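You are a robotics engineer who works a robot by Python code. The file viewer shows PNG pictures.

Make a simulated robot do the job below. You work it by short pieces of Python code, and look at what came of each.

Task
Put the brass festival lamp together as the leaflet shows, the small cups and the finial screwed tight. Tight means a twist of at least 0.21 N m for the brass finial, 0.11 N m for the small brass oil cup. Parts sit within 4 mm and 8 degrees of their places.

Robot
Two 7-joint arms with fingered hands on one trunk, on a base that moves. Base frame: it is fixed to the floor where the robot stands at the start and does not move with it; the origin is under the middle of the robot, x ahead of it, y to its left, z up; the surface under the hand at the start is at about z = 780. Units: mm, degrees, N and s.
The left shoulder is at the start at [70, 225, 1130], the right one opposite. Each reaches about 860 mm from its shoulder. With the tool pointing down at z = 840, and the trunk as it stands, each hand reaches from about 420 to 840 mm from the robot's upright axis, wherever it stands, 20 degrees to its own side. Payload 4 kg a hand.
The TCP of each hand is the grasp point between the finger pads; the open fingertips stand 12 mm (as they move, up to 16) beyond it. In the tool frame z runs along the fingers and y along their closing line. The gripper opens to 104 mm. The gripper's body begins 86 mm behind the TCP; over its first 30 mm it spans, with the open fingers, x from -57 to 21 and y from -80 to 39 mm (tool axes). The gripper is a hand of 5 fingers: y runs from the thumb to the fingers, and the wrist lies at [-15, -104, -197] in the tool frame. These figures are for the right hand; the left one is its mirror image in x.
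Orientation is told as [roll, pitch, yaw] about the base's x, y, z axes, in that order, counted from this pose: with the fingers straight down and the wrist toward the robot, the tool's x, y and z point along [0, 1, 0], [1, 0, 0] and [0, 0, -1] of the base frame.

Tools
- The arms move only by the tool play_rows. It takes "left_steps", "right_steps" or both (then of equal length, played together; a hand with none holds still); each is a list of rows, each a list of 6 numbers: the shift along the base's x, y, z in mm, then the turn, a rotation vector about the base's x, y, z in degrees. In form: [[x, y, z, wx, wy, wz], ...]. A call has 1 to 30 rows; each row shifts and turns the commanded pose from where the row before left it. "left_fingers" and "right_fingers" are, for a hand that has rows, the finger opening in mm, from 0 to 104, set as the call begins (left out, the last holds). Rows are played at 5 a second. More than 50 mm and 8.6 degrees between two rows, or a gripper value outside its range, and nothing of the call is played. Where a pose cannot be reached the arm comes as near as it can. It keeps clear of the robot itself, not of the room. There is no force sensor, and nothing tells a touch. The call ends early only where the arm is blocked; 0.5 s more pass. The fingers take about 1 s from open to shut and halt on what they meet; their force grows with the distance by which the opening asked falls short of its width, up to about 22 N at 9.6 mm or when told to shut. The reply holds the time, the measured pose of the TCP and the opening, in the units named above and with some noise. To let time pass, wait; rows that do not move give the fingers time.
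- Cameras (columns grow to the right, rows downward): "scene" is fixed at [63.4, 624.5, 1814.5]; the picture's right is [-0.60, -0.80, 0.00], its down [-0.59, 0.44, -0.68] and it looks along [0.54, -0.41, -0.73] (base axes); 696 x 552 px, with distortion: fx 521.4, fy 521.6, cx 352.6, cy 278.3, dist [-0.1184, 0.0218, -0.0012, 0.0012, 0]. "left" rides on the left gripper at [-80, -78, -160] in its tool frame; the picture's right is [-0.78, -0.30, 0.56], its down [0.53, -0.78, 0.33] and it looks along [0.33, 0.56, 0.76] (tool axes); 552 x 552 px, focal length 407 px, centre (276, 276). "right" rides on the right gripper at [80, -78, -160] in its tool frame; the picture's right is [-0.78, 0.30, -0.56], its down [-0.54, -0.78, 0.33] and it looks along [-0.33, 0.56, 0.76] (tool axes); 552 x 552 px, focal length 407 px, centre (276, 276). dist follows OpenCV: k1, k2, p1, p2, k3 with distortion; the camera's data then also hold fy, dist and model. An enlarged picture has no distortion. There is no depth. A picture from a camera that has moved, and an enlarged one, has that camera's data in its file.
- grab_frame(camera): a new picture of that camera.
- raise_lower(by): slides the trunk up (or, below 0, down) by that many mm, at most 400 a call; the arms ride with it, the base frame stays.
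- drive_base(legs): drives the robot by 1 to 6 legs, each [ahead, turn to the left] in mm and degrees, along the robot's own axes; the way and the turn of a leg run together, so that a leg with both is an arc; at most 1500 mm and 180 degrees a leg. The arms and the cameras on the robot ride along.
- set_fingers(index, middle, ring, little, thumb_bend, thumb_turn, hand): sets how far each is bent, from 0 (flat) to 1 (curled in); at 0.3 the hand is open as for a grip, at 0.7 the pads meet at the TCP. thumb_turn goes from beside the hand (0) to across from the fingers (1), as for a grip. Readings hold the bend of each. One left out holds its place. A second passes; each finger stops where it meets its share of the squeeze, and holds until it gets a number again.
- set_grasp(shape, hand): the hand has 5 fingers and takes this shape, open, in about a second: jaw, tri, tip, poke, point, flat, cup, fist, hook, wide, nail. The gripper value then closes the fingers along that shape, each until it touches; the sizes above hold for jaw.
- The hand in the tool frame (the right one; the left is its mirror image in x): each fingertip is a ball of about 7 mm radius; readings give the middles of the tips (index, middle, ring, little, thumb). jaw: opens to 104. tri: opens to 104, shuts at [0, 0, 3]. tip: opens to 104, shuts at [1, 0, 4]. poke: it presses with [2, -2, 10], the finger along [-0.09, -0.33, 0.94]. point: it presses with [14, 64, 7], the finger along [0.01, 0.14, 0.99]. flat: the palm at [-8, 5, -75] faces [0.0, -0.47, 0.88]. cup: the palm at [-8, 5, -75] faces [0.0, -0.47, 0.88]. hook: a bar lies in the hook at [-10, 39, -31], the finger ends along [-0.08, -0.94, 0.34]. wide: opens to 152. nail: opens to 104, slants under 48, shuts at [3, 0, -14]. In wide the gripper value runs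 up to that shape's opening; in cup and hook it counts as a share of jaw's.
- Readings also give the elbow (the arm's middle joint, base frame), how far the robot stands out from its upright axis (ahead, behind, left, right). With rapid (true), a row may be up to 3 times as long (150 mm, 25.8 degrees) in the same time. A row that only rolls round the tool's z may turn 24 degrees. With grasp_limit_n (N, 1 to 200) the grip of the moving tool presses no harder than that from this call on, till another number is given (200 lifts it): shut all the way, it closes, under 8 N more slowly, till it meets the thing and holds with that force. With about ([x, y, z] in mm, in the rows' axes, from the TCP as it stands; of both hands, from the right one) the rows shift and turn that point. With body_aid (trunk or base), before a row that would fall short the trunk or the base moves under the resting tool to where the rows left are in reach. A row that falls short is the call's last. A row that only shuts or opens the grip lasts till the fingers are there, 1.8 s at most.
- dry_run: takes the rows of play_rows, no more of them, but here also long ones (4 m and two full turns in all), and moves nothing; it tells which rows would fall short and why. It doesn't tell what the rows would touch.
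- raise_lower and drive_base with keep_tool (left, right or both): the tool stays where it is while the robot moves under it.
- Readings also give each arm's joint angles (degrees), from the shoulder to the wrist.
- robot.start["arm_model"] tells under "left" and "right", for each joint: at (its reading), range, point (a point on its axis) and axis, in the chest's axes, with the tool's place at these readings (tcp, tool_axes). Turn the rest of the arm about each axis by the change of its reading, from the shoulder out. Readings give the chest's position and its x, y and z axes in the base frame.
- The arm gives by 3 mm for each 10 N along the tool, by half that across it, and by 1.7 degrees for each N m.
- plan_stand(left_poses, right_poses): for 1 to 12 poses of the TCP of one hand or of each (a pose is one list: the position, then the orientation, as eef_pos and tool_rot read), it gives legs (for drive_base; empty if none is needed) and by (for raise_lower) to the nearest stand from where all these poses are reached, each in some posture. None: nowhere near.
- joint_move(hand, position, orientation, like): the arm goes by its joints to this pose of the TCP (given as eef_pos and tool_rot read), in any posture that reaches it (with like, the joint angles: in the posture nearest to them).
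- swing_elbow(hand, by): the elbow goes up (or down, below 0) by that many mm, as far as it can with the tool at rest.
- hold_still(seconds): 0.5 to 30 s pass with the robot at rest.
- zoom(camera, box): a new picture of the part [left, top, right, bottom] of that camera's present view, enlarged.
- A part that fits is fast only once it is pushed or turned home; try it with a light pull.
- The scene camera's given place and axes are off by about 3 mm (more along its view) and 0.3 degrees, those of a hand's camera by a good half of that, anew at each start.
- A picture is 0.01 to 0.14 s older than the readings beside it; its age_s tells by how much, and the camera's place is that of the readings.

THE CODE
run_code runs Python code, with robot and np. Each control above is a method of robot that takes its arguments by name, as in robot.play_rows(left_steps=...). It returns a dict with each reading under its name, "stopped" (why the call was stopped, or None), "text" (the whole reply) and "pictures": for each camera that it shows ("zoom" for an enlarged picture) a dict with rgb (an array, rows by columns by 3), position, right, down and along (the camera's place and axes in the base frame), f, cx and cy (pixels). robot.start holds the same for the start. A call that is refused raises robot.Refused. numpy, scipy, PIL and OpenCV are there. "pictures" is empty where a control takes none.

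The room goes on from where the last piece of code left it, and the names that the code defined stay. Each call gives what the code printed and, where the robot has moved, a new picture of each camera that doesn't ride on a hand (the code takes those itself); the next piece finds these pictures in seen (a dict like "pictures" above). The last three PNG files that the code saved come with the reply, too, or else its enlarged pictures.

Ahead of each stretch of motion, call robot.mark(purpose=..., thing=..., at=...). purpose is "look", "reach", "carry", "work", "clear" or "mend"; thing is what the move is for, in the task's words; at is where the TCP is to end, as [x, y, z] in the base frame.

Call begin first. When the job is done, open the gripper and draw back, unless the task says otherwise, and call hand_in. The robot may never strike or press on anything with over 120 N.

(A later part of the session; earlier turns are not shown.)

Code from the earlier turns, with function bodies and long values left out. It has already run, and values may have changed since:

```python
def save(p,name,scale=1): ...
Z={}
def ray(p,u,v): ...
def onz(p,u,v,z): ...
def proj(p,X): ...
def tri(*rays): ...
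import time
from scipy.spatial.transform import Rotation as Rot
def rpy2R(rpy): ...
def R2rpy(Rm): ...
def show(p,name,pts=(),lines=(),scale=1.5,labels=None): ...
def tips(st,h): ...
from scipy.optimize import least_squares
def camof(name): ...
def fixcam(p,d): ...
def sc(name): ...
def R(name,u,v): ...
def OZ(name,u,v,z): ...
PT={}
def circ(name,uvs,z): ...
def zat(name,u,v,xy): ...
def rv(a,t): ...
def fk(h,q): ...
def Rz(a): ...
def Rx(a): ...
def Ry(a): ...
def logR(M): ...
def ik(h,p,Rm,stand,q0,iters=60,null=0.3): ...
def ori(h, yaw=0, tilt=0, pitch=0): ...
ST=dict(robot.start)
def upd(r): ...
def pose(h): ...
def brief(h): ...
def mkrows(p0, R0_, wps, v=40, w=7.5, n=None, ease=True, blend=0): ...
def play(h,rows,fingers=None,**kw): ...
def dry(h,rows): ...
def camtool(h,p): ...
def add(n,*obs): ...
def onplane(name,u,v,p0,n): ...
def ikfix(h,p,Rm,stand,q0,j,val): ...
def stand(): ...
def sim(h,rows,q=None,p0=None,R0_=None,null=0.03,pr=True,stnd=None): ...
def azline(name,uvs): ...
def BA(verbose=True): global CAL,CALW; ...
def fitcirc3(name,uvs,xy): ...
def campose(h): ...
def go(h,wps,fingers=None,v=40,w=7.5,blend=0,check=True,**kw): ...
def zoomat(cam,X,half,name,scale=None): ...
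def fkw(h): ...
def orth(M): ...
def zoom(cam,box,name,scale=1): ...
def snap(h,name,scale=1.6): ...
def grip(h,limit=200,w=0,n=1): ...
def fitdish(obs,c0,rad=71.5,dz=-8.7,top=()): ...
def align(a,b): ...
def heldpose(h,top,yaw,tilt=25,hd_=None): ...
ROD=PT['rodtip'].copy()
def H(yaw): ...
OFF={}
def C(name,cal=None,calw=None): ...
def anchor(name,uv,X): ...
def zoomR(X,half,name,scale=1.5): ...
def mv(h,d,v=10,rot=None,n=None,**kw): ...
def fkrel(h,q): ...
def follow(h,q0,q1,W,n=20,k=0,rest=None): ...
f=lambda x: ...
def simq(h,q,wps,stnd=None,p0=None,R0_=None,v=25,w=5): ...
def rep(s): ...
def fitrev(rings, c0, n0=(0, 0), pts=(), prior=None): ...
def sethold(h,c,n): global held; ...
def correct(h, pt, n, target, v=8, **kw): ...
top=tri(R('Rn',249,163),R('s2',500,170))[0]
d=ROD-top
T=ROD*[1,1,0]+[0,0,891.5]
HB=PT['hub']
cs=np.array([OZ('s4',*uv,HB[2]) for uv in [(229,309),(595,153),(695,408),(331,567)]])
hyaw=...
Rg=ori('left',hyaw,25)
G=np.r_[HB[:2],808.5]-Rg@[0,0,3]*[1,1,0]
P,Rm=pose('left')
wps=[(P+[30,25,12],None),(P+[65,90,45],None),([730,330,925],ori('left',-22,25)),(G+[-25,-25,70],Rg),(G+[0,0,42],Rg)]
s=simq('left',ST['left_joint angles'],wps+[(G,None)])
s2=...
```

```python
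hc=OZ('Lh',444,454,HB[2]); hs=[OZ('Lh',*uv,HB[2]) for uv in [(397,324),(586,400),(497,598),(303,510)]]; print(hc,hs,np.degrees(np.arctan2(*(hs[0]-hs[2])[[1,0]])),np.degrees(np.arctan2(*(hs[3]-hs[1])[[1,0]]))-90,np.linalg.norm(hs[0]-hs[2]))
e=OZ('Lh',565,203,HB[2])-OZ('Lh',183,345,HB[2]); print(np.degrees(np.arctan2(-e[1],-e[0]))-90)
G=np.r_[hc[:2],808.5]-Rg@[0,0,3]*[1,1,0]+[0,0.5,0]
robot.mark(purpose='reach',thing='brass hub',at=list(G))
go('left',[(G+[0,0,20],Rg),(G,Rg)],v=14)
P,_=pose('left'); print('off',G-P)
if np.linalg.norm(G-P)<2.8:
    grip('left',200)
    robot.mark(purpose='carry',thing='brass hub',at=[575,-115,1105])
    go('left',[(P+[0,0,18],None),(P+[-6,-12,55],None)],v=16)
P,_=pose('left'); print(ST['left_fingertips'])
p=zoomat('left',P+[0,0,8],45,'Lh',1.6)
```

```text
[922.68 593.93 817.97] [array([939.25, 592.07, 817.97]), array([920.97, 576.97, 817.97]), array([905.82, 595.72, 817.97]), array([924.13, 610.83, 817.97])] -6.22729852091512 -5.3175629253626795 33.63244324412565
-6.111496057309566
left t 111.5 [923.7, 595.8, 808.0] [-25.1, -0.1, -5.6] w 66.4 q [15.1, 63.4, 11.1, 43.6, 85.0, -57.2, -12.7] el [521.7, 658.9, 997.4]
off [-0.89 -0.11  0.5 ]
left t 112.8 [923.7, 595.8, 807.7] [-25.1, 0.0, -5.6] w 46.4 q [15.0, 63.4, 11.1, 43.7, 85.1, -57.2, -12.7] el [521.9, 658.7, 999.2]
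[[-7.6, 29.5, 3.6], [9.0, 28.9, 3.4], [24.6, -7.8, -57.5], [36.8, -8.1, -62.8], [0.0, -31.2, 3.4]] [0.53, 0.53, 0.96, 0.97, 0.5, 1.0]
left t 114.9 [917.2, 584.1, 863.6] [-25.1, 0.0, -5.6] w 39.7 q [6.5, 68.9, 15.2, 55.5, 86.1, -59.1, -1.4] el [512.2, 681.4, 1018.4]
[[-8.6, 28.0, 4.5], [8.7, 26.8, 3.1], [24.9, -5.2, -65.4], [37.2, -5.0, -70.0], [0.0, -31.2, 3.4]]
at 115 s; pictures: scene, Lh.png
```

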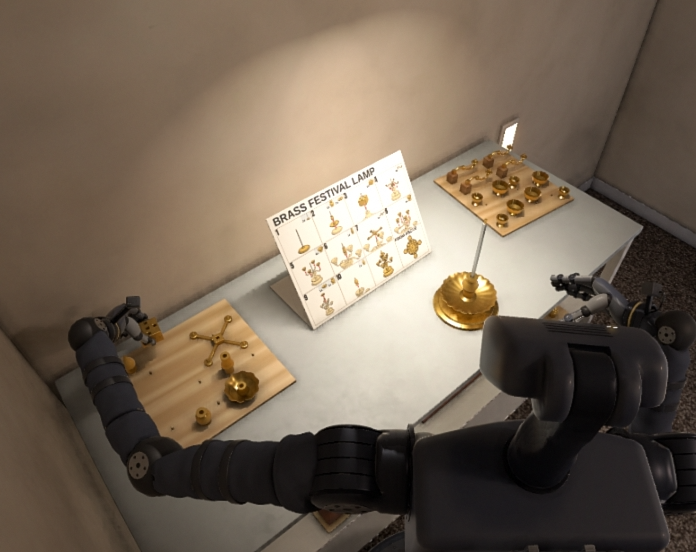

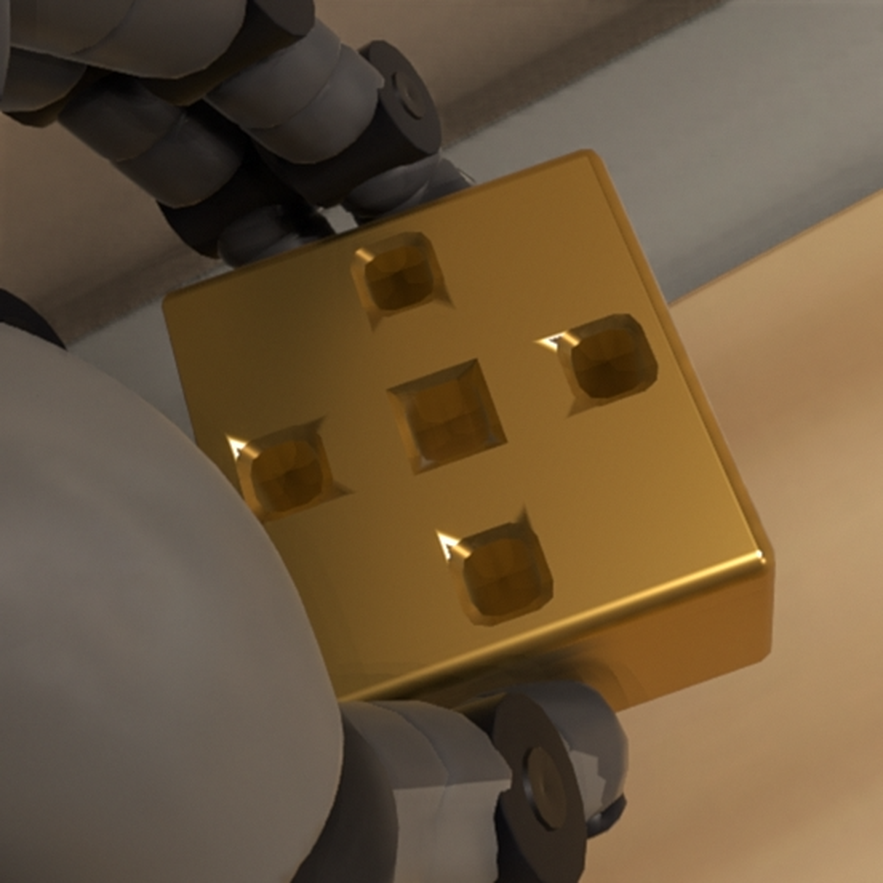

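```python
def fitrigid(obs,c0,yaw0):
    def f(x):
        Rm=Rot.from_rotvec(x[3:]).as_matrix()@Rz(yaw0); out=[]
        for name,uv,X in obs:
            c_=C(name); W=x[:3]+Rm@np.array(X,float); out+=list((proj(c_,W)*sc(name)-uv)*np.linalg.norm(W-c_['position'])/c_['f']/sc(name))
        return np.array(out)
    s=least_squares(f,np.r_[c0,0.001,0.001,0.001],x_scale=[1,1,1,.02,.02,.02]); Rm=Rot.from_rotvec(s.x[3:]).as_matrix()@Rz(yaw0)
    print('at',s.x[:3],'rpy',Rot.from_matrix(Rm).as_euler('xyz',degrees=True),'res',s.fun.round(1)); return s.x[:3],Rm
P,Rm=pose('left'); a=4.8
HUBF=[((387,389),(a,a,0)),((477,358),(a,-a,0)),((508,443),(-a,-a,0)),((417,473),(-a,a,0)),((401,276),(16.8,0,0)),((611,361),(0,-16.8,0)),((503,574),(-16.8,0,0)),((287,472),(0,16.8,0)),((165,297),(24,24,-.5)),((595,150),(24,-24,-.5)),((772,562),(-24,-24,-.8)),((770,656),(-24,-24,-27))]
c,Rh=fitrigid([('Lh',uv,X) for uv,X in HUBF],P+[0,0,10],-6)
held={'c':Rm.T@(c-P),'n':Rm.T@Rh[:,2],'R':Rm.T@Rh}; print(held)
def rigidpose(top,yaw):
    Rt=Rz(yaw)@held['R'].T; return np.array(top)-Rt@held['c'],Rt
RODL=ROD+[2.5,-2.0,-3]
qa=ST['left_joint angles']
for pyaw in (1.3,-88.7):
  Pt,Rt=rigidpose(RODL+[0,0,28+15],pyaw)
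  for j3 in (15,28,40):
    q0,c_,el=ikfix('left',P,Rm,stand(),qa,2,j3)
    for mid in ([800,380,900],[740,330,900]):
      wps=[(mid,ori('left',-25 if pyaw>0 else -35,25)),([660,60,1040],ori('left',-25 if pyaw>0 else -60,25)),(Pt+[20,40,12],Rz(-8 if pyaw>0 else 8)@Rt),(Pt,Rt),(Pt-[0,0,195],None)]
      print(pyaw,j3,el.round(),mid,rep(simq('left',q0,wps)))
```

```text
at [915.11 581.24 877.41] rpy [ 1.78  1.63 -6.54] res [ 0.1  0.1  0.2  0.1  0.1 -0.  -0.2  0.2 -0.1  0.  -0.2  0.  -0.2 -0.2 -0.2 -0.1  0.1 -0.2 -0.   0.2  0.3  0.   0.1 -0.2]
{'c': array([ -8.62,  -1.8 , -11.22]), 'n': array([-0.45,  0.03, -0.89]), 'R': array([[-0.  ,  0.89, -0.45],
       [ 1.  ,  0.02,  0.03],
       [ 0.03, -0.45, -0.89]])}
1.3 15 [ 513.  683. 1020.] [800, 380, 900] q [ 62.   3. -62.  80.  12. -93. 106.] margins [59. 22. 85. 34. 78.  8. 66.] err 0 minJ6 59 el_end [521. 278. 986.] ymax 700 zmin 986
1.3 15 [ 513.  683. 1020.] [740, 330, 900] q [ 62.   3. -62.  80.  12. -93. 106.] margins [52. 22. 85. 29. 78.  8. 66.] err 0 minJ6 57 el_end [522. 278. 986.] ymax 710 zmin 986
1.3 28 [520. 650. 981.] [800, 380, 900] q [ 56.  -0. -53.  80.   4. -94.  99.] margins [73. 18. 94. 34. 97.  6. 73.] err 0 minJ6 70 el_end [497. 272. 959.] ymax 652 zmin 935
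1.3 28 [520. 650. 981.] [740, 330, 900] q [ 56.  -1. -53.  80.   3. -94.  99.] margins [68. 17. 94. 29. 97.  6. 73.] err 0 minJ6 70 el_end [496. 272. 958.] ymax 656 zmin 917
1.3 40 [534. 607. 958.] [800, 380, 900] q [ 48.  -8. -40.  80. -10. -93.  88.] margins [ 85.  10. 107.  34. 113.   4.  84.] err 0 minJ6 79 el_end [450. 259. 928.] ymax 603 zmin 887
1.3 40 [534. 607. 958.] [740, 330, 900] q [ 48.  -8. -39.  80. -11. -93.  87.] margins [ 80.   9. 105.  29. 115.   4.  85.] err 0 minJ6 79 el_end [448. 259. 927.] ymax 603 zmin 864
-88.7 15 [ 513.  683. 1020.] [800, 380, 900] q [ 69.   2. -41.  41.  76. -74. -17.] margins [ 64.  23. 106.  34.  75.  27. 147.] err 0 minJ6 59 el_end [ 532.  265. 1027.] ymax 694 zmin 999
-88.7 15 [ 513.  683. 1020.] [740, 330, 900] q [ 69.   2. -41.  41.  77. -74. -17.] margins [ 55.  23. 106.  33.  77.  28. 144.] err 0 minJ6 59 el_end [ 533.  265. 1028.] ymax 705 zmin 998
-88.7 28 [520. 650. 981.] [800, 380, 900] q [ 67.  -1. -32.  41.  68. -77. -18.] margins [ 76.  21. 115.  34.  91.  21. 150.] err 0 minJ6 70 el_end [ 521.  257. 1018.] ymax 651 zmin 943
-88.7 28 [520. 650. 981.] [740, 330, 900] q [ 67.  -1. -32.  41.  68. -77. -18.] margins [ 70.  20. 115.  33.  93.  21. 148.] err 0 minJ6 70 el_end [ 522.  257. 1019.] ymax 654 zmin 924
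-88.7 40 [534. 607. 958.] [800, 380, 900] q [ 65.  -5. -18.  41.  54. -82. -21.] margins [ 84.  16. 107.  34. 107.  10. 151.] err 0 minJ6 79 el_end [ 503.  243. 1009.] ymax 603 zmin 902
-88.7 40 [534. 607. 958.] [740, 330, 900] q [ 65.  -5. -18.  41.  54. -82. -21.] margins [ 82.  16. 106.  33. 107.  10. 151.] err 0 minJ6 79 el_end [ 503.  243. 1009.] ymax 603 zmin 874
at 115 s; pictures: none, as the robot has not moved
```

```python
Pt,Rt=rigidpose(RODL+[0,0,28+15],-88.7); print(Pt,R2rpy(Rt))
wps=[([795,380,905],ori('left',-35,25)),([655,60,1045],ori('left',-62,25)),(Pt+[18,36,12],Rz(8)@Rt),(Pt,Rt)]
robot.mark(purpose='carry',thing='brass hub',at=list(Pt))
go('left',wps,v=40,blend=2)
P,Rm=pose('left')
p=zoomat('left',P+[0,0,8],45,'Lh',1.6)
p=zoomat('scene',ROD+[0,0,22],48,'s1',1.5)
OFF.pop('Rm'); p=zoomat('right',ROD+[0,0,22],45,'Rm',1.8)
```

```text
[ 580.59 -118.69 1100.37] [-26.91  -1.6  -87.71]
left t 120.0 [581.0, -118.4, 1100.4] [-27.0, -1.7, -87.9] w 39.2 q [89.9, -1.4, -36.7, 33.1, 78.3, -86.6, -9.5] el [534.1, 237.8, 1147.5]
at 120 s; pictures: scene, Lh.png, s1.png, Rm.png
```

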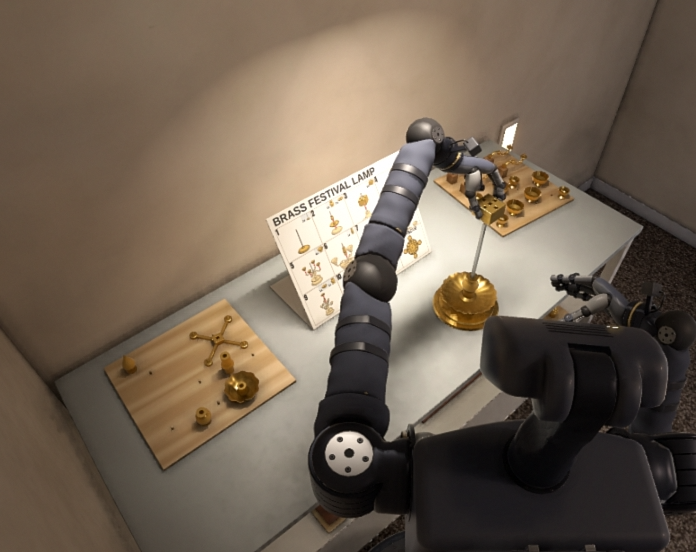

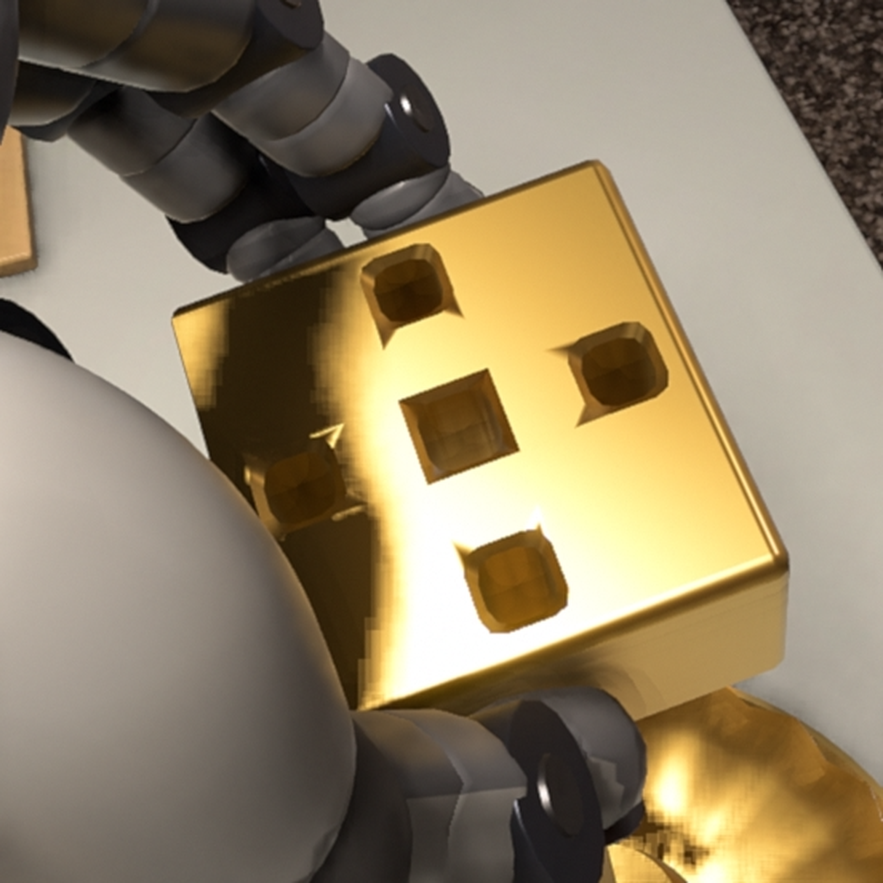

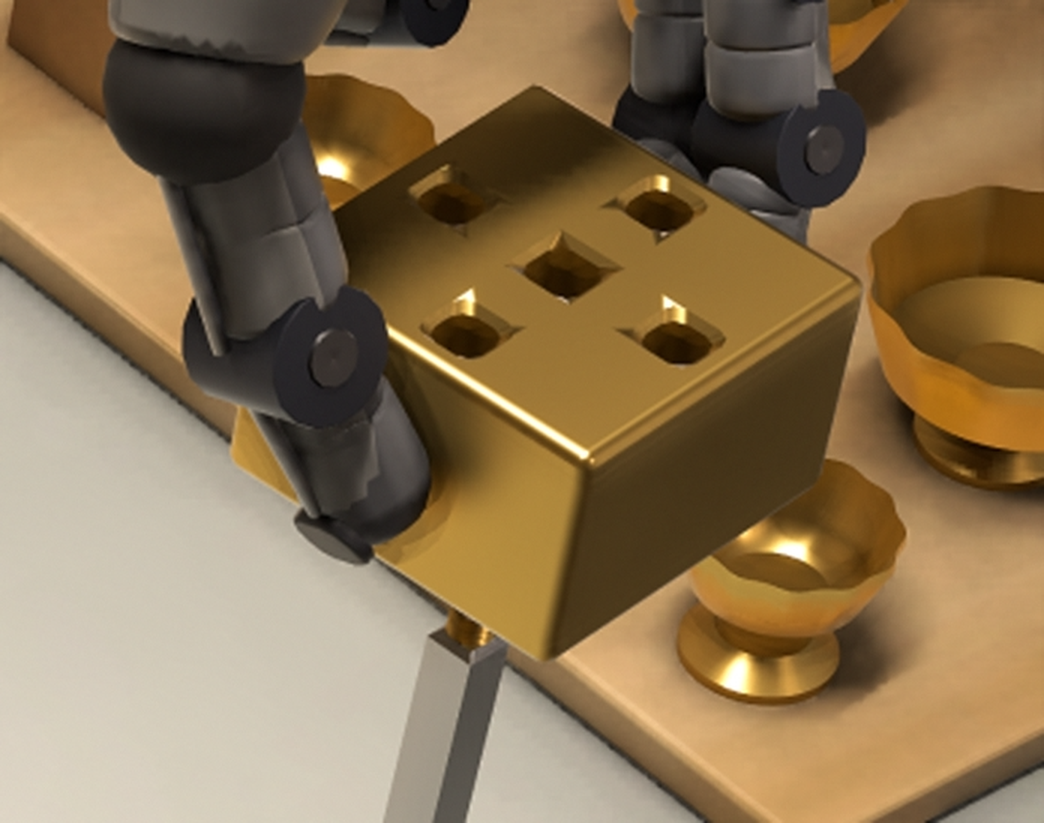

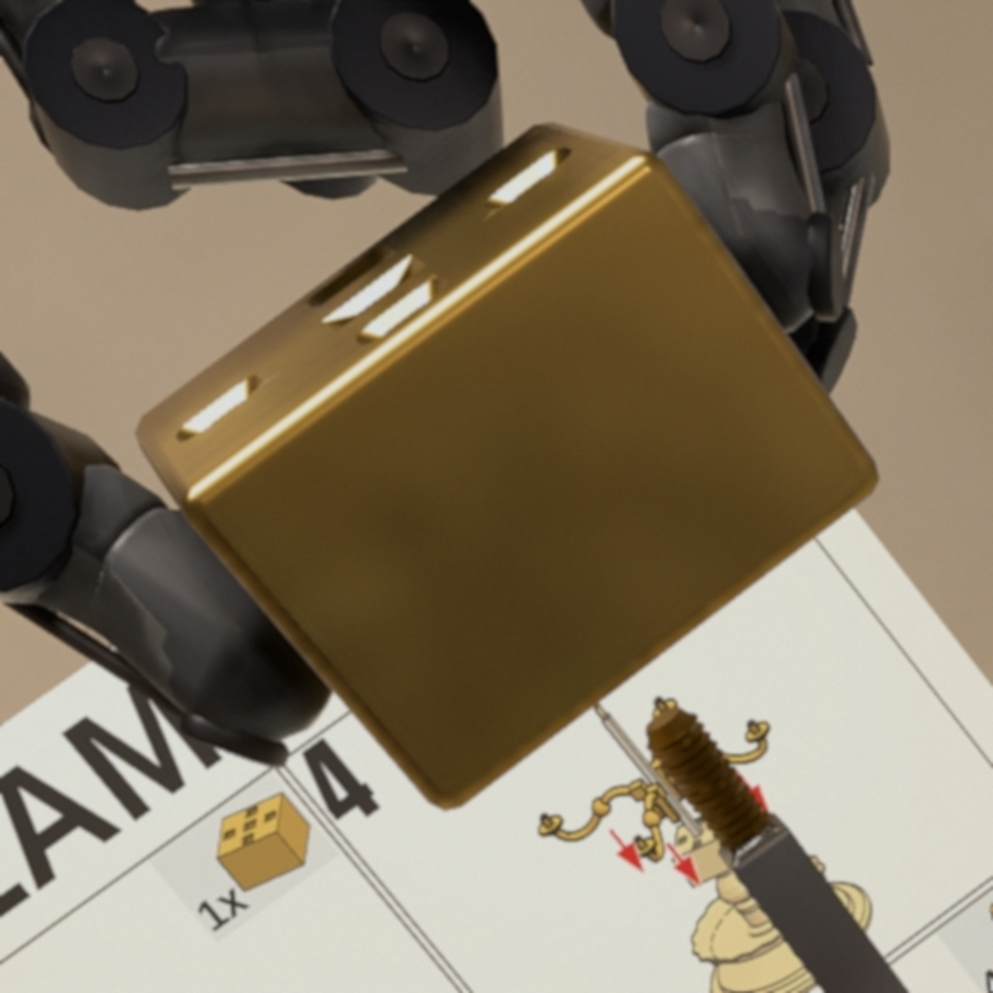

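```python
print(anchor('Rm',(664,716),ROD)); OFF['s1']=np.array([-0.26,-0.06,-0.13]); print(proj(C('s1'),ROD-[0,0,16.5])*1.5)
def hubobs(Hh,w=24.2):
    return [('s1',(565,267),(0,0,0)),('s1',(533,85),(w-.4,-w+.4,0)),('s1',(862,287),(-w+.3,-w+.3,-.5)),('s1',(588,462),(-w+.4,w-.4,-.4)),('s1',(546,661),(-w+.4,w-.4,-Hh+.3)),('s1',(231,458),(w-.3,w-.3,-Hh+.5)),('s1',(450,200),(16.8,0,0)),('s1',(657,207),(0,-16.8,0)),('s1',(674,338),(-16.8,0,0)),('s1',(468,332),(0,16.8,0)),
     ('Rm',(183,503),(-w,w,0)),('Rm',(652,152),(-w,-w,0)),('Rm',(447,815),(-w,w,-Hh)),('Rm',(884,481),(-w,-w,-Hh)),('Rm',(132,425),(w,w,0)),('Rm',(543,118),(w,-w,0)),('Rm',(368,290),(0,0,0))]
for Hh in (28,30,31):
    c,Rh=fitrigid(hubobs(Hh),ROD+[0,0,43],1.3); print('bottom-rod',c-Hh*Rh[:,2]-ROD)
own=[(399,401),(488,369),(520,451),(428,484),(408,288),(620,369),(514,581),(297,489),(174,313),(598,160),(786,563),(782,662)]
c3,Rh3=fitrigid([('Lh',uv,X) for uv,(_,X) in zip(own,HUBF)],P+[0,0,10],-88.7)
```

```text
[-0.18 -0.49 -0.69]
[463.08 652.37]
at [ 575.42 -116.2  1115.32] rpy [-1.61 -0.43  3.41] res [-0.3  0.9  0.5  0.4 -0.6  0.2  0.1  1.1  0.1 -1.7  0.2 -2.1  0.1  0.5 -0.1  0.6  0.3  1.  -0.1  0.7  0.9  0.3  0.7  0.5 -1.4 -2.4 -1.6 -2.3 -0.5  0.6  0.1
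  0.4  1.2  1.1]
bottom-rod [ 0.29 -2.37 13.11]
at [ 575.52 -116.21 1115.71] rpy [-1.6   0.01  3.14] res [-0.3  0.5  0.6  0.2 -0.6 -0.2 -0.   0.5 -0.2 -0.5  0.1 -0.7  0.1  0.2 -0.   0.2  0.2  0.5 -0.1  0.3  0.2 -0.3  0.2 -0.1 -0.4 -1.  -0.6 -0.8 -0.6  0.3  0.
  0.1  0.9  0.7]
bottom-rod [ 0.17 -2.44 11.51]
at [ 575.56 -116.21 1115.91] rpy [-1.6   0.21  3.01] res [-0.3  0.4  0.7  0.1 -0.5 -0.4 -0.1  0.3 -0.4  0.  -0.  -0.1  0.1  0.1  0.   0.1  0.2  0.3 -0.1  0.1 -0.1 -0.6 -0.1 -0.4  0.2 -0.3 -0.1  0.  -0.6  0.1  0.
 -0.1  0.7  0.4]
bottom-rod [ 0.11 -2.48 10.7 ]
at [ 578.33 -116.22 1113.64] rpy [ -0.11   0.7  -87.68] res [-0.1  0.1  0.   0.1  0.   0.1 -0.1  0.1 -0.1  0.1 -0.2  0.   0.1 -0.1 -0.  -0.5 -0.  -0.1  0.1  0.3  0.2  0.1  0.2 -0.3]
at 120 s; pictures: none, as the robot has not moved
```

```python
from scipy.ndimage import map_coordinates,gaussian_filter1d
def rodyaw(name,zs):
    c_=C(name); im=Z[name]['rgb'].astype(float).mean(2); d=ROD[:2]-c_['position'][:2]; az=np.arctan2(d[1],d[0]); t=np.array([np.sin(az),-np.cos(az),0]); s=np.linspace(-8,8,641); prof=0
    for z in zs:
        uv=proj(c_,np.r_[ROD[:2],z]+np.outer(s,t)); prof=prof+map_coordinates(im,[uv[:,1]-.5,uv[:,0]-.5],order=1)
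    prof/=len(zs); g=np.abs(gaussian_filter1d(prof,4,order=1)); from scipy.signal import find_peaks
    pk,_=find_peaks(g,distance=50); pk=np.sort(pk[np.argsort(g[pk])[-3:]]); e=s[pk]; print(name,e,'side',np.hypot(e[1]-e[0],e[2]-e[1]),'yaw',np.degrees(np.arctan2(e[1]-e[0],e[2]-e[1]))+np.degrees(az))
rodyaw('rodtop',np.arange(1000,1035,1.)); rodyaw('s1',np.arange(1032,1042,.5))
```

```text
rodtop [-4.8   1.03  4.85] side 6.968590244805617 yaw 1.4385512378750533
s1 [-4.57  1.25  5.08] side 6.9685902448056165 yaw 1.4543536957434142
at 120 s; pictures: none, as the robot has not moved
```

```python
def correctR(h,pt,Rnow,Rgoal,target,v=8,**kw):
    P,Rm=pose(h); A=Rgoal@Rnow.T; Pn=np.array(target)+A@(P-pt)
    return mv(h,Pn-P,v=v,rot=np.degrees(logR(A)),**kw)
Rh_=Rot.from_euler('xyz',[-1.4,0.15,2.7],degrees=True).as_matrix()
correctR('left',c-31*Rh[:,2],Rh_,Rz(1.45),ROD+[0,0,2.5])
def boxlines(c,Rm,w,Hh):
    q=np.array([[w,w],[w,-w],[-w,-w],[-w,w],[w,w]]); T=[c+np.c_[q,np.full(5,z)]@Rm.T for z in (0,-Hh)]
    return T+[np.array([T[0][i],T[1][i]]) for i in range(4)]
T=ROD+[0,0,33.5]
p=zoomat('scene',ROD+[0,0,16],45,'s2',1.5); OFF['s2']=OFF['s1']; show(C('s2'),'s2',[T],boxlines(T,Rz(1.45),24.2,31),scale=1.5)
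p=zoomR(ROD+[0,0,14],42,'Rn',1.7); show(C('Rn'),'Rn',[ROD,T],boxlines(T,Rz(1.45),24.2,31),scale=1.7)
```

```text
left t 121.4 [580.0, -115.2, 1093.1] [-26.9, -0.4, -89.3] w 39.2 q [90.2, -2.0, -36.9, 30.8, 78.5, -87.8, -11.4] el [528.4, 235.4, 1150.1]
at 121 s; pictures: scene, s2.png, Rn.png
```

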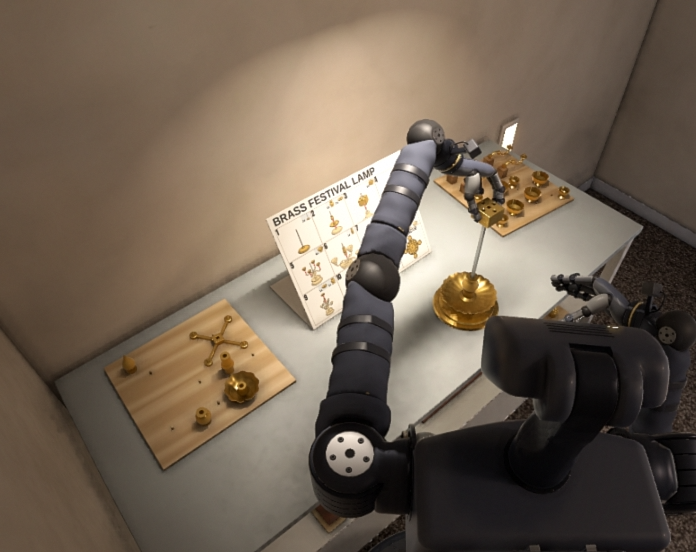

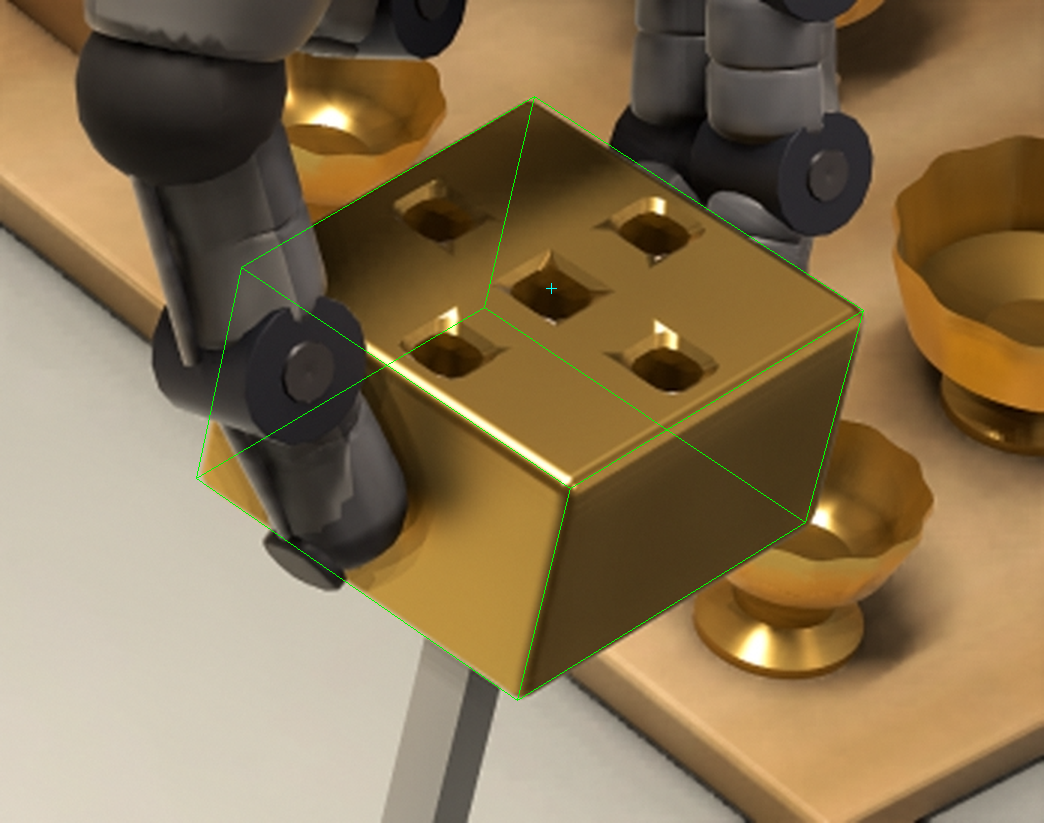

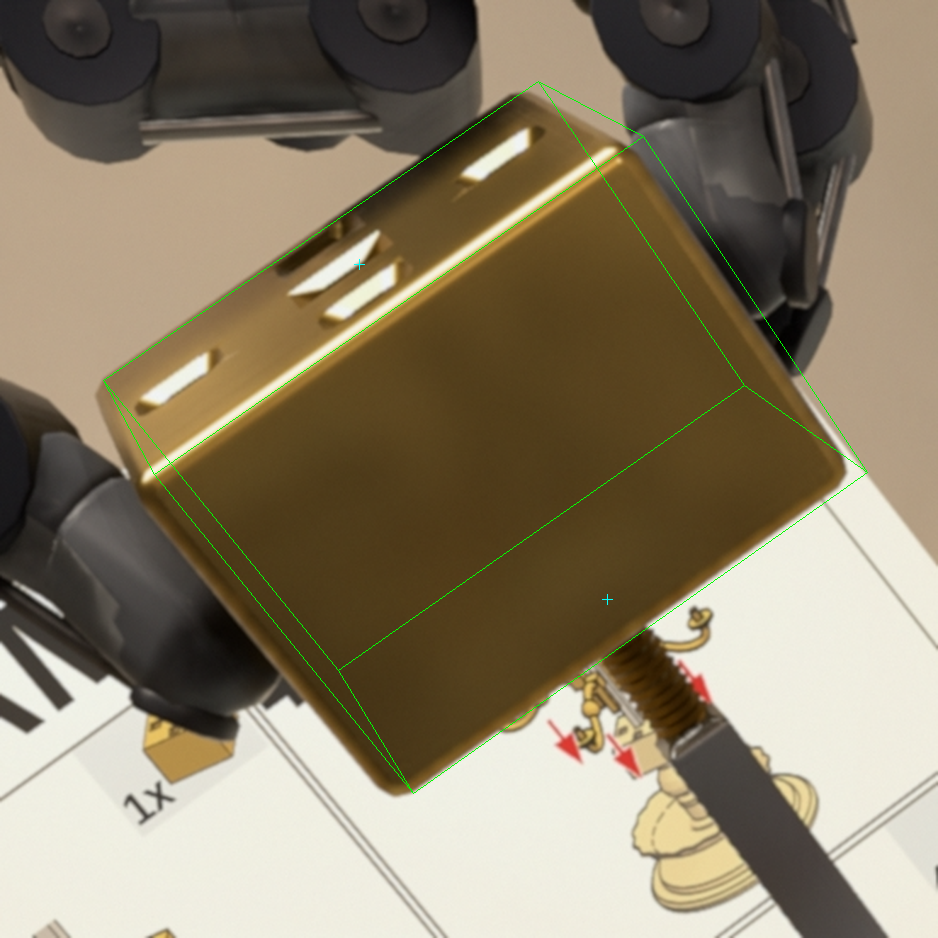

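```python
P0,_=pose('left'); want=P0[:2]+[0.7,-1.0]
mv('left',[0.7,-1.0,-10],v=4)
P,_=pose('left'); print(want-P[:2])
mv('left',np.r_[(want-P[:2])*0.6,-22],v=5); print(ST['left_fingertips'])
P,_=pose('left'); T=ROD+[0,0,33.5+P[2]-P0[2]]
p=zoomat('scene',T-[0,0,16],50,'s2',1.2); OFF['s2']=OFF['s1']; show(C('s2'),'s2',[T,ROD],boxlines(T,Rz(1.45),24.2,31),scale=1.2)
p=zoomR(T-[0,0,16],48,'Rn',1.4); show(C('Rn'),'Rn',[ROD,T],boxlines(T,Rz(1.45),24.2,31)+[[ROD-[0,0,100],ROD]],scale=1.4)
```

```text
left t 122.7 [581.3, -117.9, 1081.8] [-26.9, -0.3, -89.3] w 39.2 q [89.8, -1.1, -40.8, 31.3, 82.0, -86.1, -11.6] el [535.2, 240.2, 1145.2]
[-0.6  1.7]
left t 124.2 [579.6, -116.8, 1058.9] [-26.9, -0.3, -89.2] w 39.2 q [86.0, 0.4, -40.9, 36.0, 81.2, -85.0, -10.5] el [539.6, 246.4, 1121.8]
[[-8.6, 28.0, 4.5], [8.7, 26.8, 3.1], [25.1, -4.1, -65.3], [37.4, -5.1, -71.0], [0.0, -30.6, 2.7]]
at 124 s; pictures: scene, s2.png, Rn.png
```

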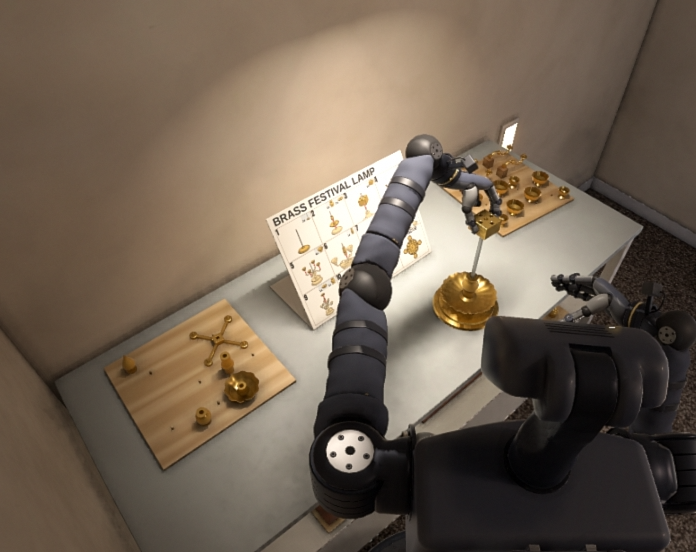

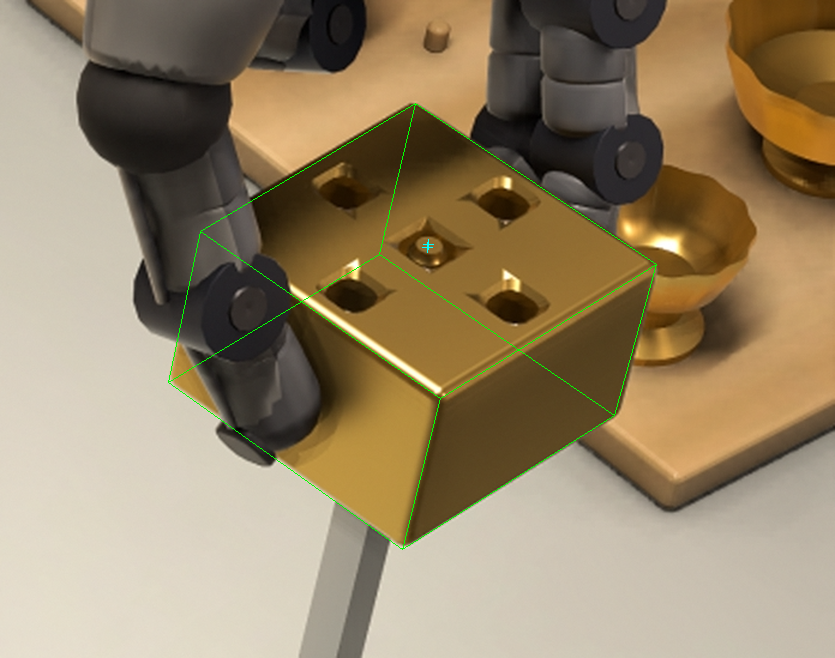

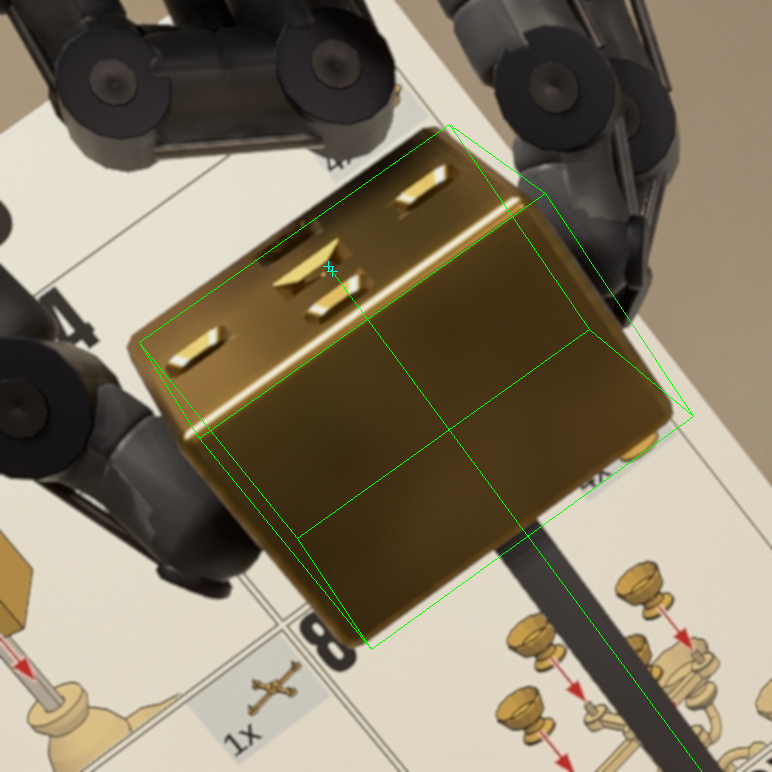

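```python
robot.mark(purpose='carry',thing='brass hub',at=[580,-117,909])
mv('left',[0,-0.3,-60],v=14)
P,_=pose('left'); mv('left',np.r_[(np.array([579.8,-117.0])-P[:2])*0.7,-80],v=18)
P,_=pose('left'); mv('left',[0,0,908.5-P[2]],v=5); print(ST['left_fingertips'])
T=ROD*[1,1,0]+[0,0,923]
p=zoomat('scene',T+[0,0,50],115,'s2',1.3); OFF['s2']=OFF['s1']; show(C('s2'),'s2',[T,ROD],boxlines(T,Rz(1.45),24.2,31),scale=1.3)
p=zoomR(T-[0,0,20],55,'Rn',1.4); show(C('Rn'),'Rn',[T],boxlines(T,Rz(1.45),24.2,31)+[[ROD-[0,0,200],ROD]],scale=1.4)
```

```text
left t 125.8 [580.0, -116.6, 999.7] [-26.9, -0.3, -89.3] w 39.2 q [78.9, 1.7, -41.3, 40.3, 79.5, -81.6, -11.9] el [540.3, 253.0, 1082.4]
left t 127.5 [579.9, -116.6, 920.4] [-26.9, -0.3, -89.3] w 39.2 q [71.5, 1.6, -41.5, 40.1, 77.5, -76.5, -16.8] el [534.5, 258.0, 1041.9]
left t 128.7 [579.7, -117.1, 908.6] [-26.9, -0.4, -89.3] w 39.2 q [70.6, 1.5, -41.4, 39.4, 77.4, -75.7, -17.9] el [532.6, 259.4, 1033.4]
[[-8.6, 28.0, 4.5], [8.7, 26.8, 3.1], [25.1, -4.1, -65.3], [37.4, -5.1, -71.0], [0.3, -31.5, 3.3]]
at 129 s; pictures: scene, s2.png, Rn.png
```

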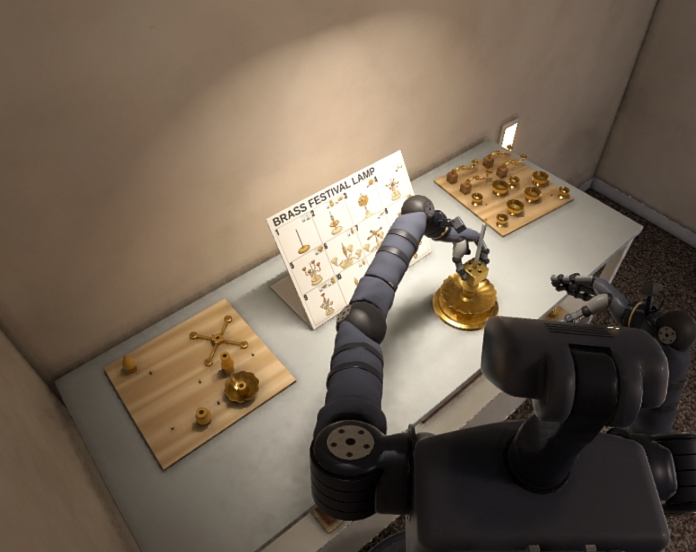

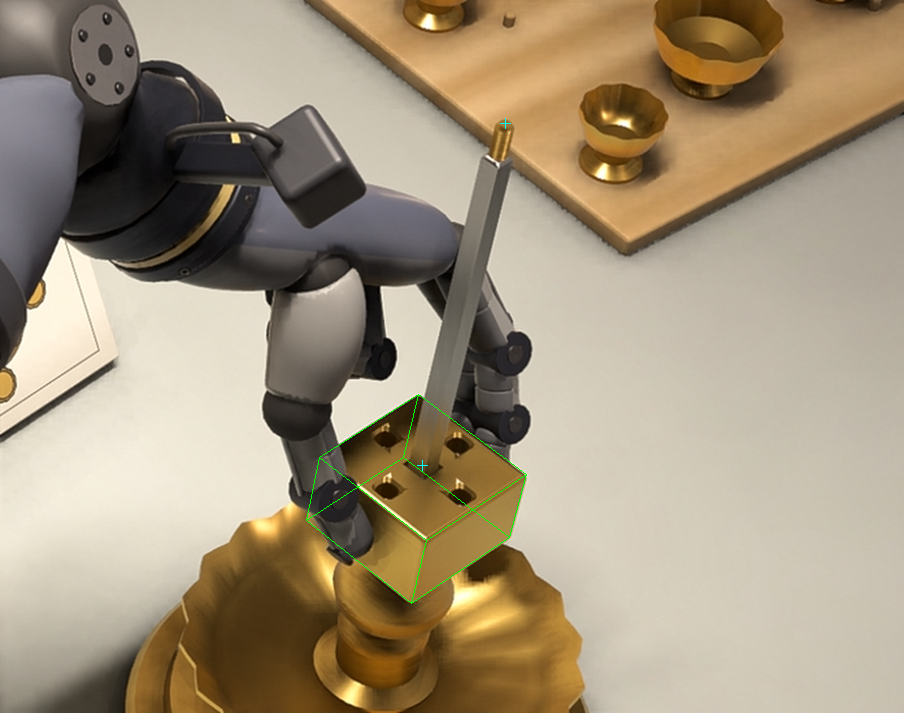

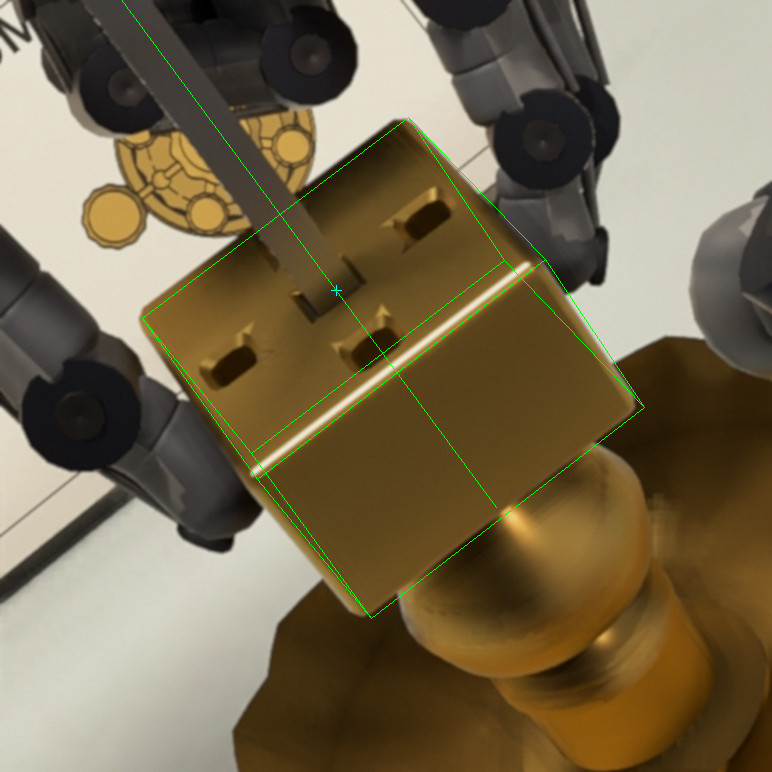

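```python
def sols(h,p,Rm,stnd,flip=False):
    # analytic-ish sweep over the elbow's swivel: returns list of (margin,q,elbow)
    out=[]; q=None
    seeds_=[[20,40,0,90,90,-60,0],[20,40,0,90,90,-60,120],[20,40,0,90,90,-60,-120],[90,60,-70,90,90,-60,0],[90,60,-70,90,90,-60,120],[90,60,-70,90,90,-60,-120]]
    for s_ in seeds_:
        q,e,mg,el=ik(h,p,Rm,stnd,s_,iters=45,null=0.5)
        if e<1 and q[5]<0 and q[1]<90: out.append((mg,q,el))
    return sorted(out,key=lambda t:-t[0])
HUBZ=923.0; RY=1.45
def armplace(k,pitch=0,tilt=0):
    a=RY+90*k  # hand yaw; the arm points to azimuth a-90
    d=Rz(a-90)@[1,0,0]; return np.r_[ROD[:2],HUBZ+6.3]+57*d,ori('right',a,tilt,pitch)
t0=time.time()
for stn in [(140,-270,20,1200),(142,-330,25,1200),(145,-380,40,1200)]:
  for pitch in (0,-15):
    line=[]
    for nm,(p_,R_) in [('A3',([955,-650,828],ori('right',-3,0,pitch))),('A1',([966,-488,828],ori('right',-3,0,pitch)))]+[(k,armplace(k,pitch)) for k in range(4)]:
        s=sols('right',p_,R_,stn); line.append(f"{nm}: "+(f"{s[0][0]:.0f} {s[0][1].round().astype(int)}" if s else '-'))
    print(stn,pitch,*line,sep='\n   ')
print(time.time()-t0)
```

```text
(140, -270, 20, 1200)
   0
   A3: 29 [ 59  51 -57  31  74 -41  -1]
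   A1: 44 [ 62  43 -66  46  54 -46  32]
   0: 19 [  91   23 -106  124   51  -96  122]
   1: 45 [ 60  31 -64  99  74 -67 -12]
   2: 17 [  79    2  -85   58  114  -98 -103]
   3: 8 [  95   -5 -108   84  107 -107 -164]
(140, -270, 20, 1200)
   -15
   A3: -
   A1: -
   0: 27 [  91   28 -101  117   65  -88  111]
   1: 43 [ 77  25 -81  92  80 -72  -6]
   2: 26 [ 83   4 -89  72 105 -89 -94]
   3: 12 [  95    5 -104   98  101  -96 -160]
(142, -330, 25, 1200)
   0
   A3: 48 [ 54  61 -63  50  67 -40  21]
   A1: 53 [ 60  48 -67  55  49 -49  44]
   0: 19 [  93   18 -107  117   55  -96  126]
   1: 48 [ 61  28 -63  96  70 -67  -8]
   2: 16 [  79   -3  -82   47  112  -99 -104]
   3: 5 [  93   -9 -107   74  107 -110 -165]
(142, -330, 25, 1200)
   -15
   A3: -
   A1: 22 [ 69  35 -64  24  64 -59  18]
   0: 27 [  92   23 -102  112   67  -88  114]
   1: 44 [ 77  22 -81  87  79 -71  -3]
   2: 23 [ 82   0 -88  63 104 -90 -94]
   3: 12 [  93    2 -103   89  101  -98 -160]
(145, -380, 40, 1200)
   0
   A3: 65 [  0  76 -12  67  61 -41  34]
   A1: 67 [ 51  69 -67  70  49 -48  59]
   0: 16 [  94   28 -109  121   57  -99  133]
   1: 41 [ 54  40 -55 103  65 -68   0]
   2: 20 [ 77  13 -79  58 112 -95 -96]
   3: 6 [  93    3 -107   77  110 -109 -159]
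(145, -380, 40, 1200)
   -15
   A3: 45 [ 60  76 -82  47  93 -48  16]
   A1: 50 [ 58  62 -66  52  68 -59  36]
   0: 24 [  92   35 -102  116   67  -91  122]
   1: 44 [ 76  36 -79  95  77 -71   6]
   2: 27 [ 82  15 -86  70 104 -88 -87]
   3: 18 [  93   13 -103   93  102  -97 -153]
3.041936159133911
at 129 s; pictures: none, as the robot has not moved
```

```python
P,Rm=pose('left'); stn=stand(); o=np.array([stn[0],stn[1],stn[3]])
tg=Rz(stn[2])@[490,150,-105]+o; Rt=Rz(stn[2])@ori('left',0,62)
wps=[(P+[42,0,16],None),(P+[55,70,60],None),(tg,Rt)]
s=simq('left',ST['left_joint angles'],wps); print(tg,rep(s),Rz(-stn[2])@(s['E'][-1]-o))
robot.mark(purpose='clear',thing='brass hub',at=list(tg))
play('left',[[0]*6]*3,fingers=66)
go('left',wps,v=36,blend=1); print(ST['stands out'])
T=ROD*[1,1,0]+[0,0,923]
p=zoomat('scene',T+[0,0,20],125,'s2',1.3); OFF['s2']=OFF['s1']; show(C('s2'),'s2',[T,ROD],boxlines(T,Rz(1.45),24.2,31),scale=1.3)
```

```text
[ 568.71  138.69 1024.6 ] q [ 21.  46.  -5. 124.  78. -61.  59.] margins [ 87.  20. 106.  14.  81.  30. 113.] err 0 minJ6 61 el_end [519. 582. 922.] ymax 582 zmin 922 [ 170.26  461.4  -207.97]
left t 134.2 [570.5, 139.8, 1026.0] [-61.9, 0.5, -39.3] w 66.9 q [21.7, 48.3, -6.7, 124.0, 78.5, -59.4, 60.1] el [522.8, 590.7, 931.3]
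[562.0, 270.0, 551.0, 396.0]
at 134 s; pictures: scene, s2.png
```

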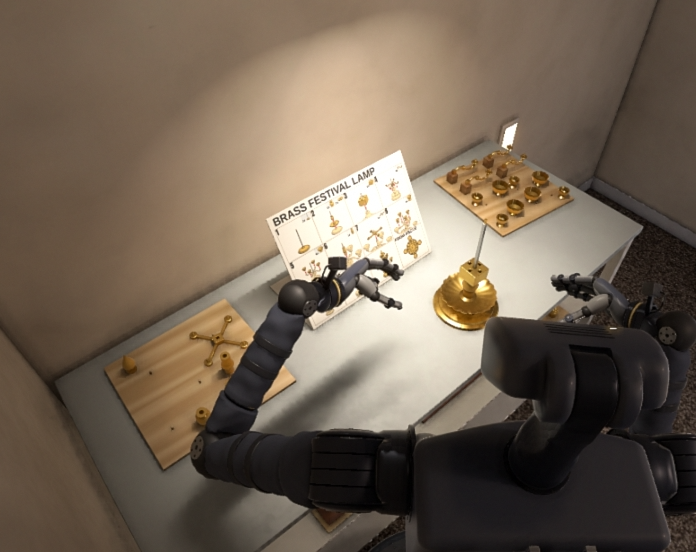

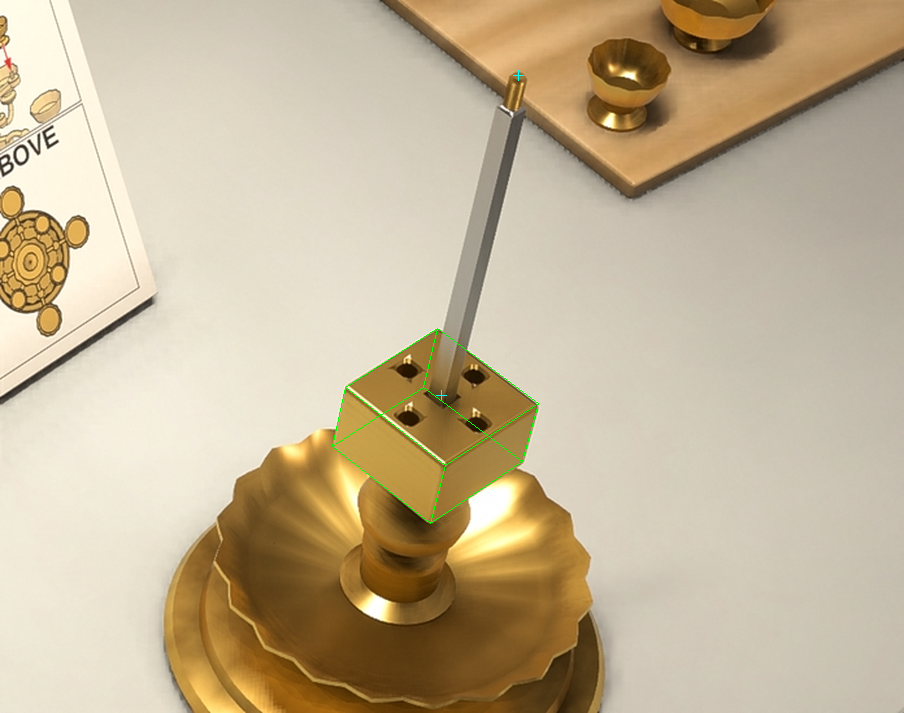

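```python
def driveto(x,y,hd_end,rev=False):
    s=stand(); dx,dy=x-s[0],y-s[1]; az=np.degrees(np.arctan2(dy,dx))+(180 if rev else 0); wrap=lambda a:(a+180)%360-180
    r=upd(robot.drive_base(legs=[[0,float(wrap(az-s[2]))]])); s=stand(); print(np.round(s,1))
    if r['stopped']: return
    dx,dy=x-s[0],y-s[1]; az=np.degrees(np.arctan2(dy,dx))+(180 if rev else 0); e=wrap(az-s[2]); L=np.hypot(dx,dy)*(-1 if rev else 1)
    r=upd(robot.drive_base(legs=[[float(L),float(2*e)],[0,float(wrap(hd_end-s[2]-2*e))]])); print(np.round(stand(),1))
robot.mark(purpose='reach',thing='brass arms',at=[901,-485,828])
r=upd(robot.raise_lower(by=265)); print(ST['left_elbow'],ST['right_elbow'],ST['left_eef_pos'],ST['right_eef_pos'])
driveto(138,-360,35); brief('left'); brief('right')
snap('right','R2',1.5)
```

```text
[523.3, 590.1, 1199.3] [20.5, -31.8, 1101.5] [570.6, 138.7, 1289.6] [351.0, -102.4, 1283.3]
[  92.1  334.6  -86.4 1395.5]
[ 139.9 -352.3   34.4 1395.7]
left t 149.6 [460.2, 50.6, 1291.0] [-61.8, 0.5, 34.3] w 66.9 q [21.8, 48.2, -6.8, 123.8, 78.5, -59.4, 59.8] el [15.2, 130.4, 1196.1]
right t 149.6 [629.7, -226.7, 1283.2] [61.9, -0.3, 26.0] w 103.7 q [16.8, 17.6, 16.1, 131.4, 61.2, -89.0, 53.2] el [471.3, -525.9, 1100.6]
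at 150 s; pictures: scene, R2.png
```

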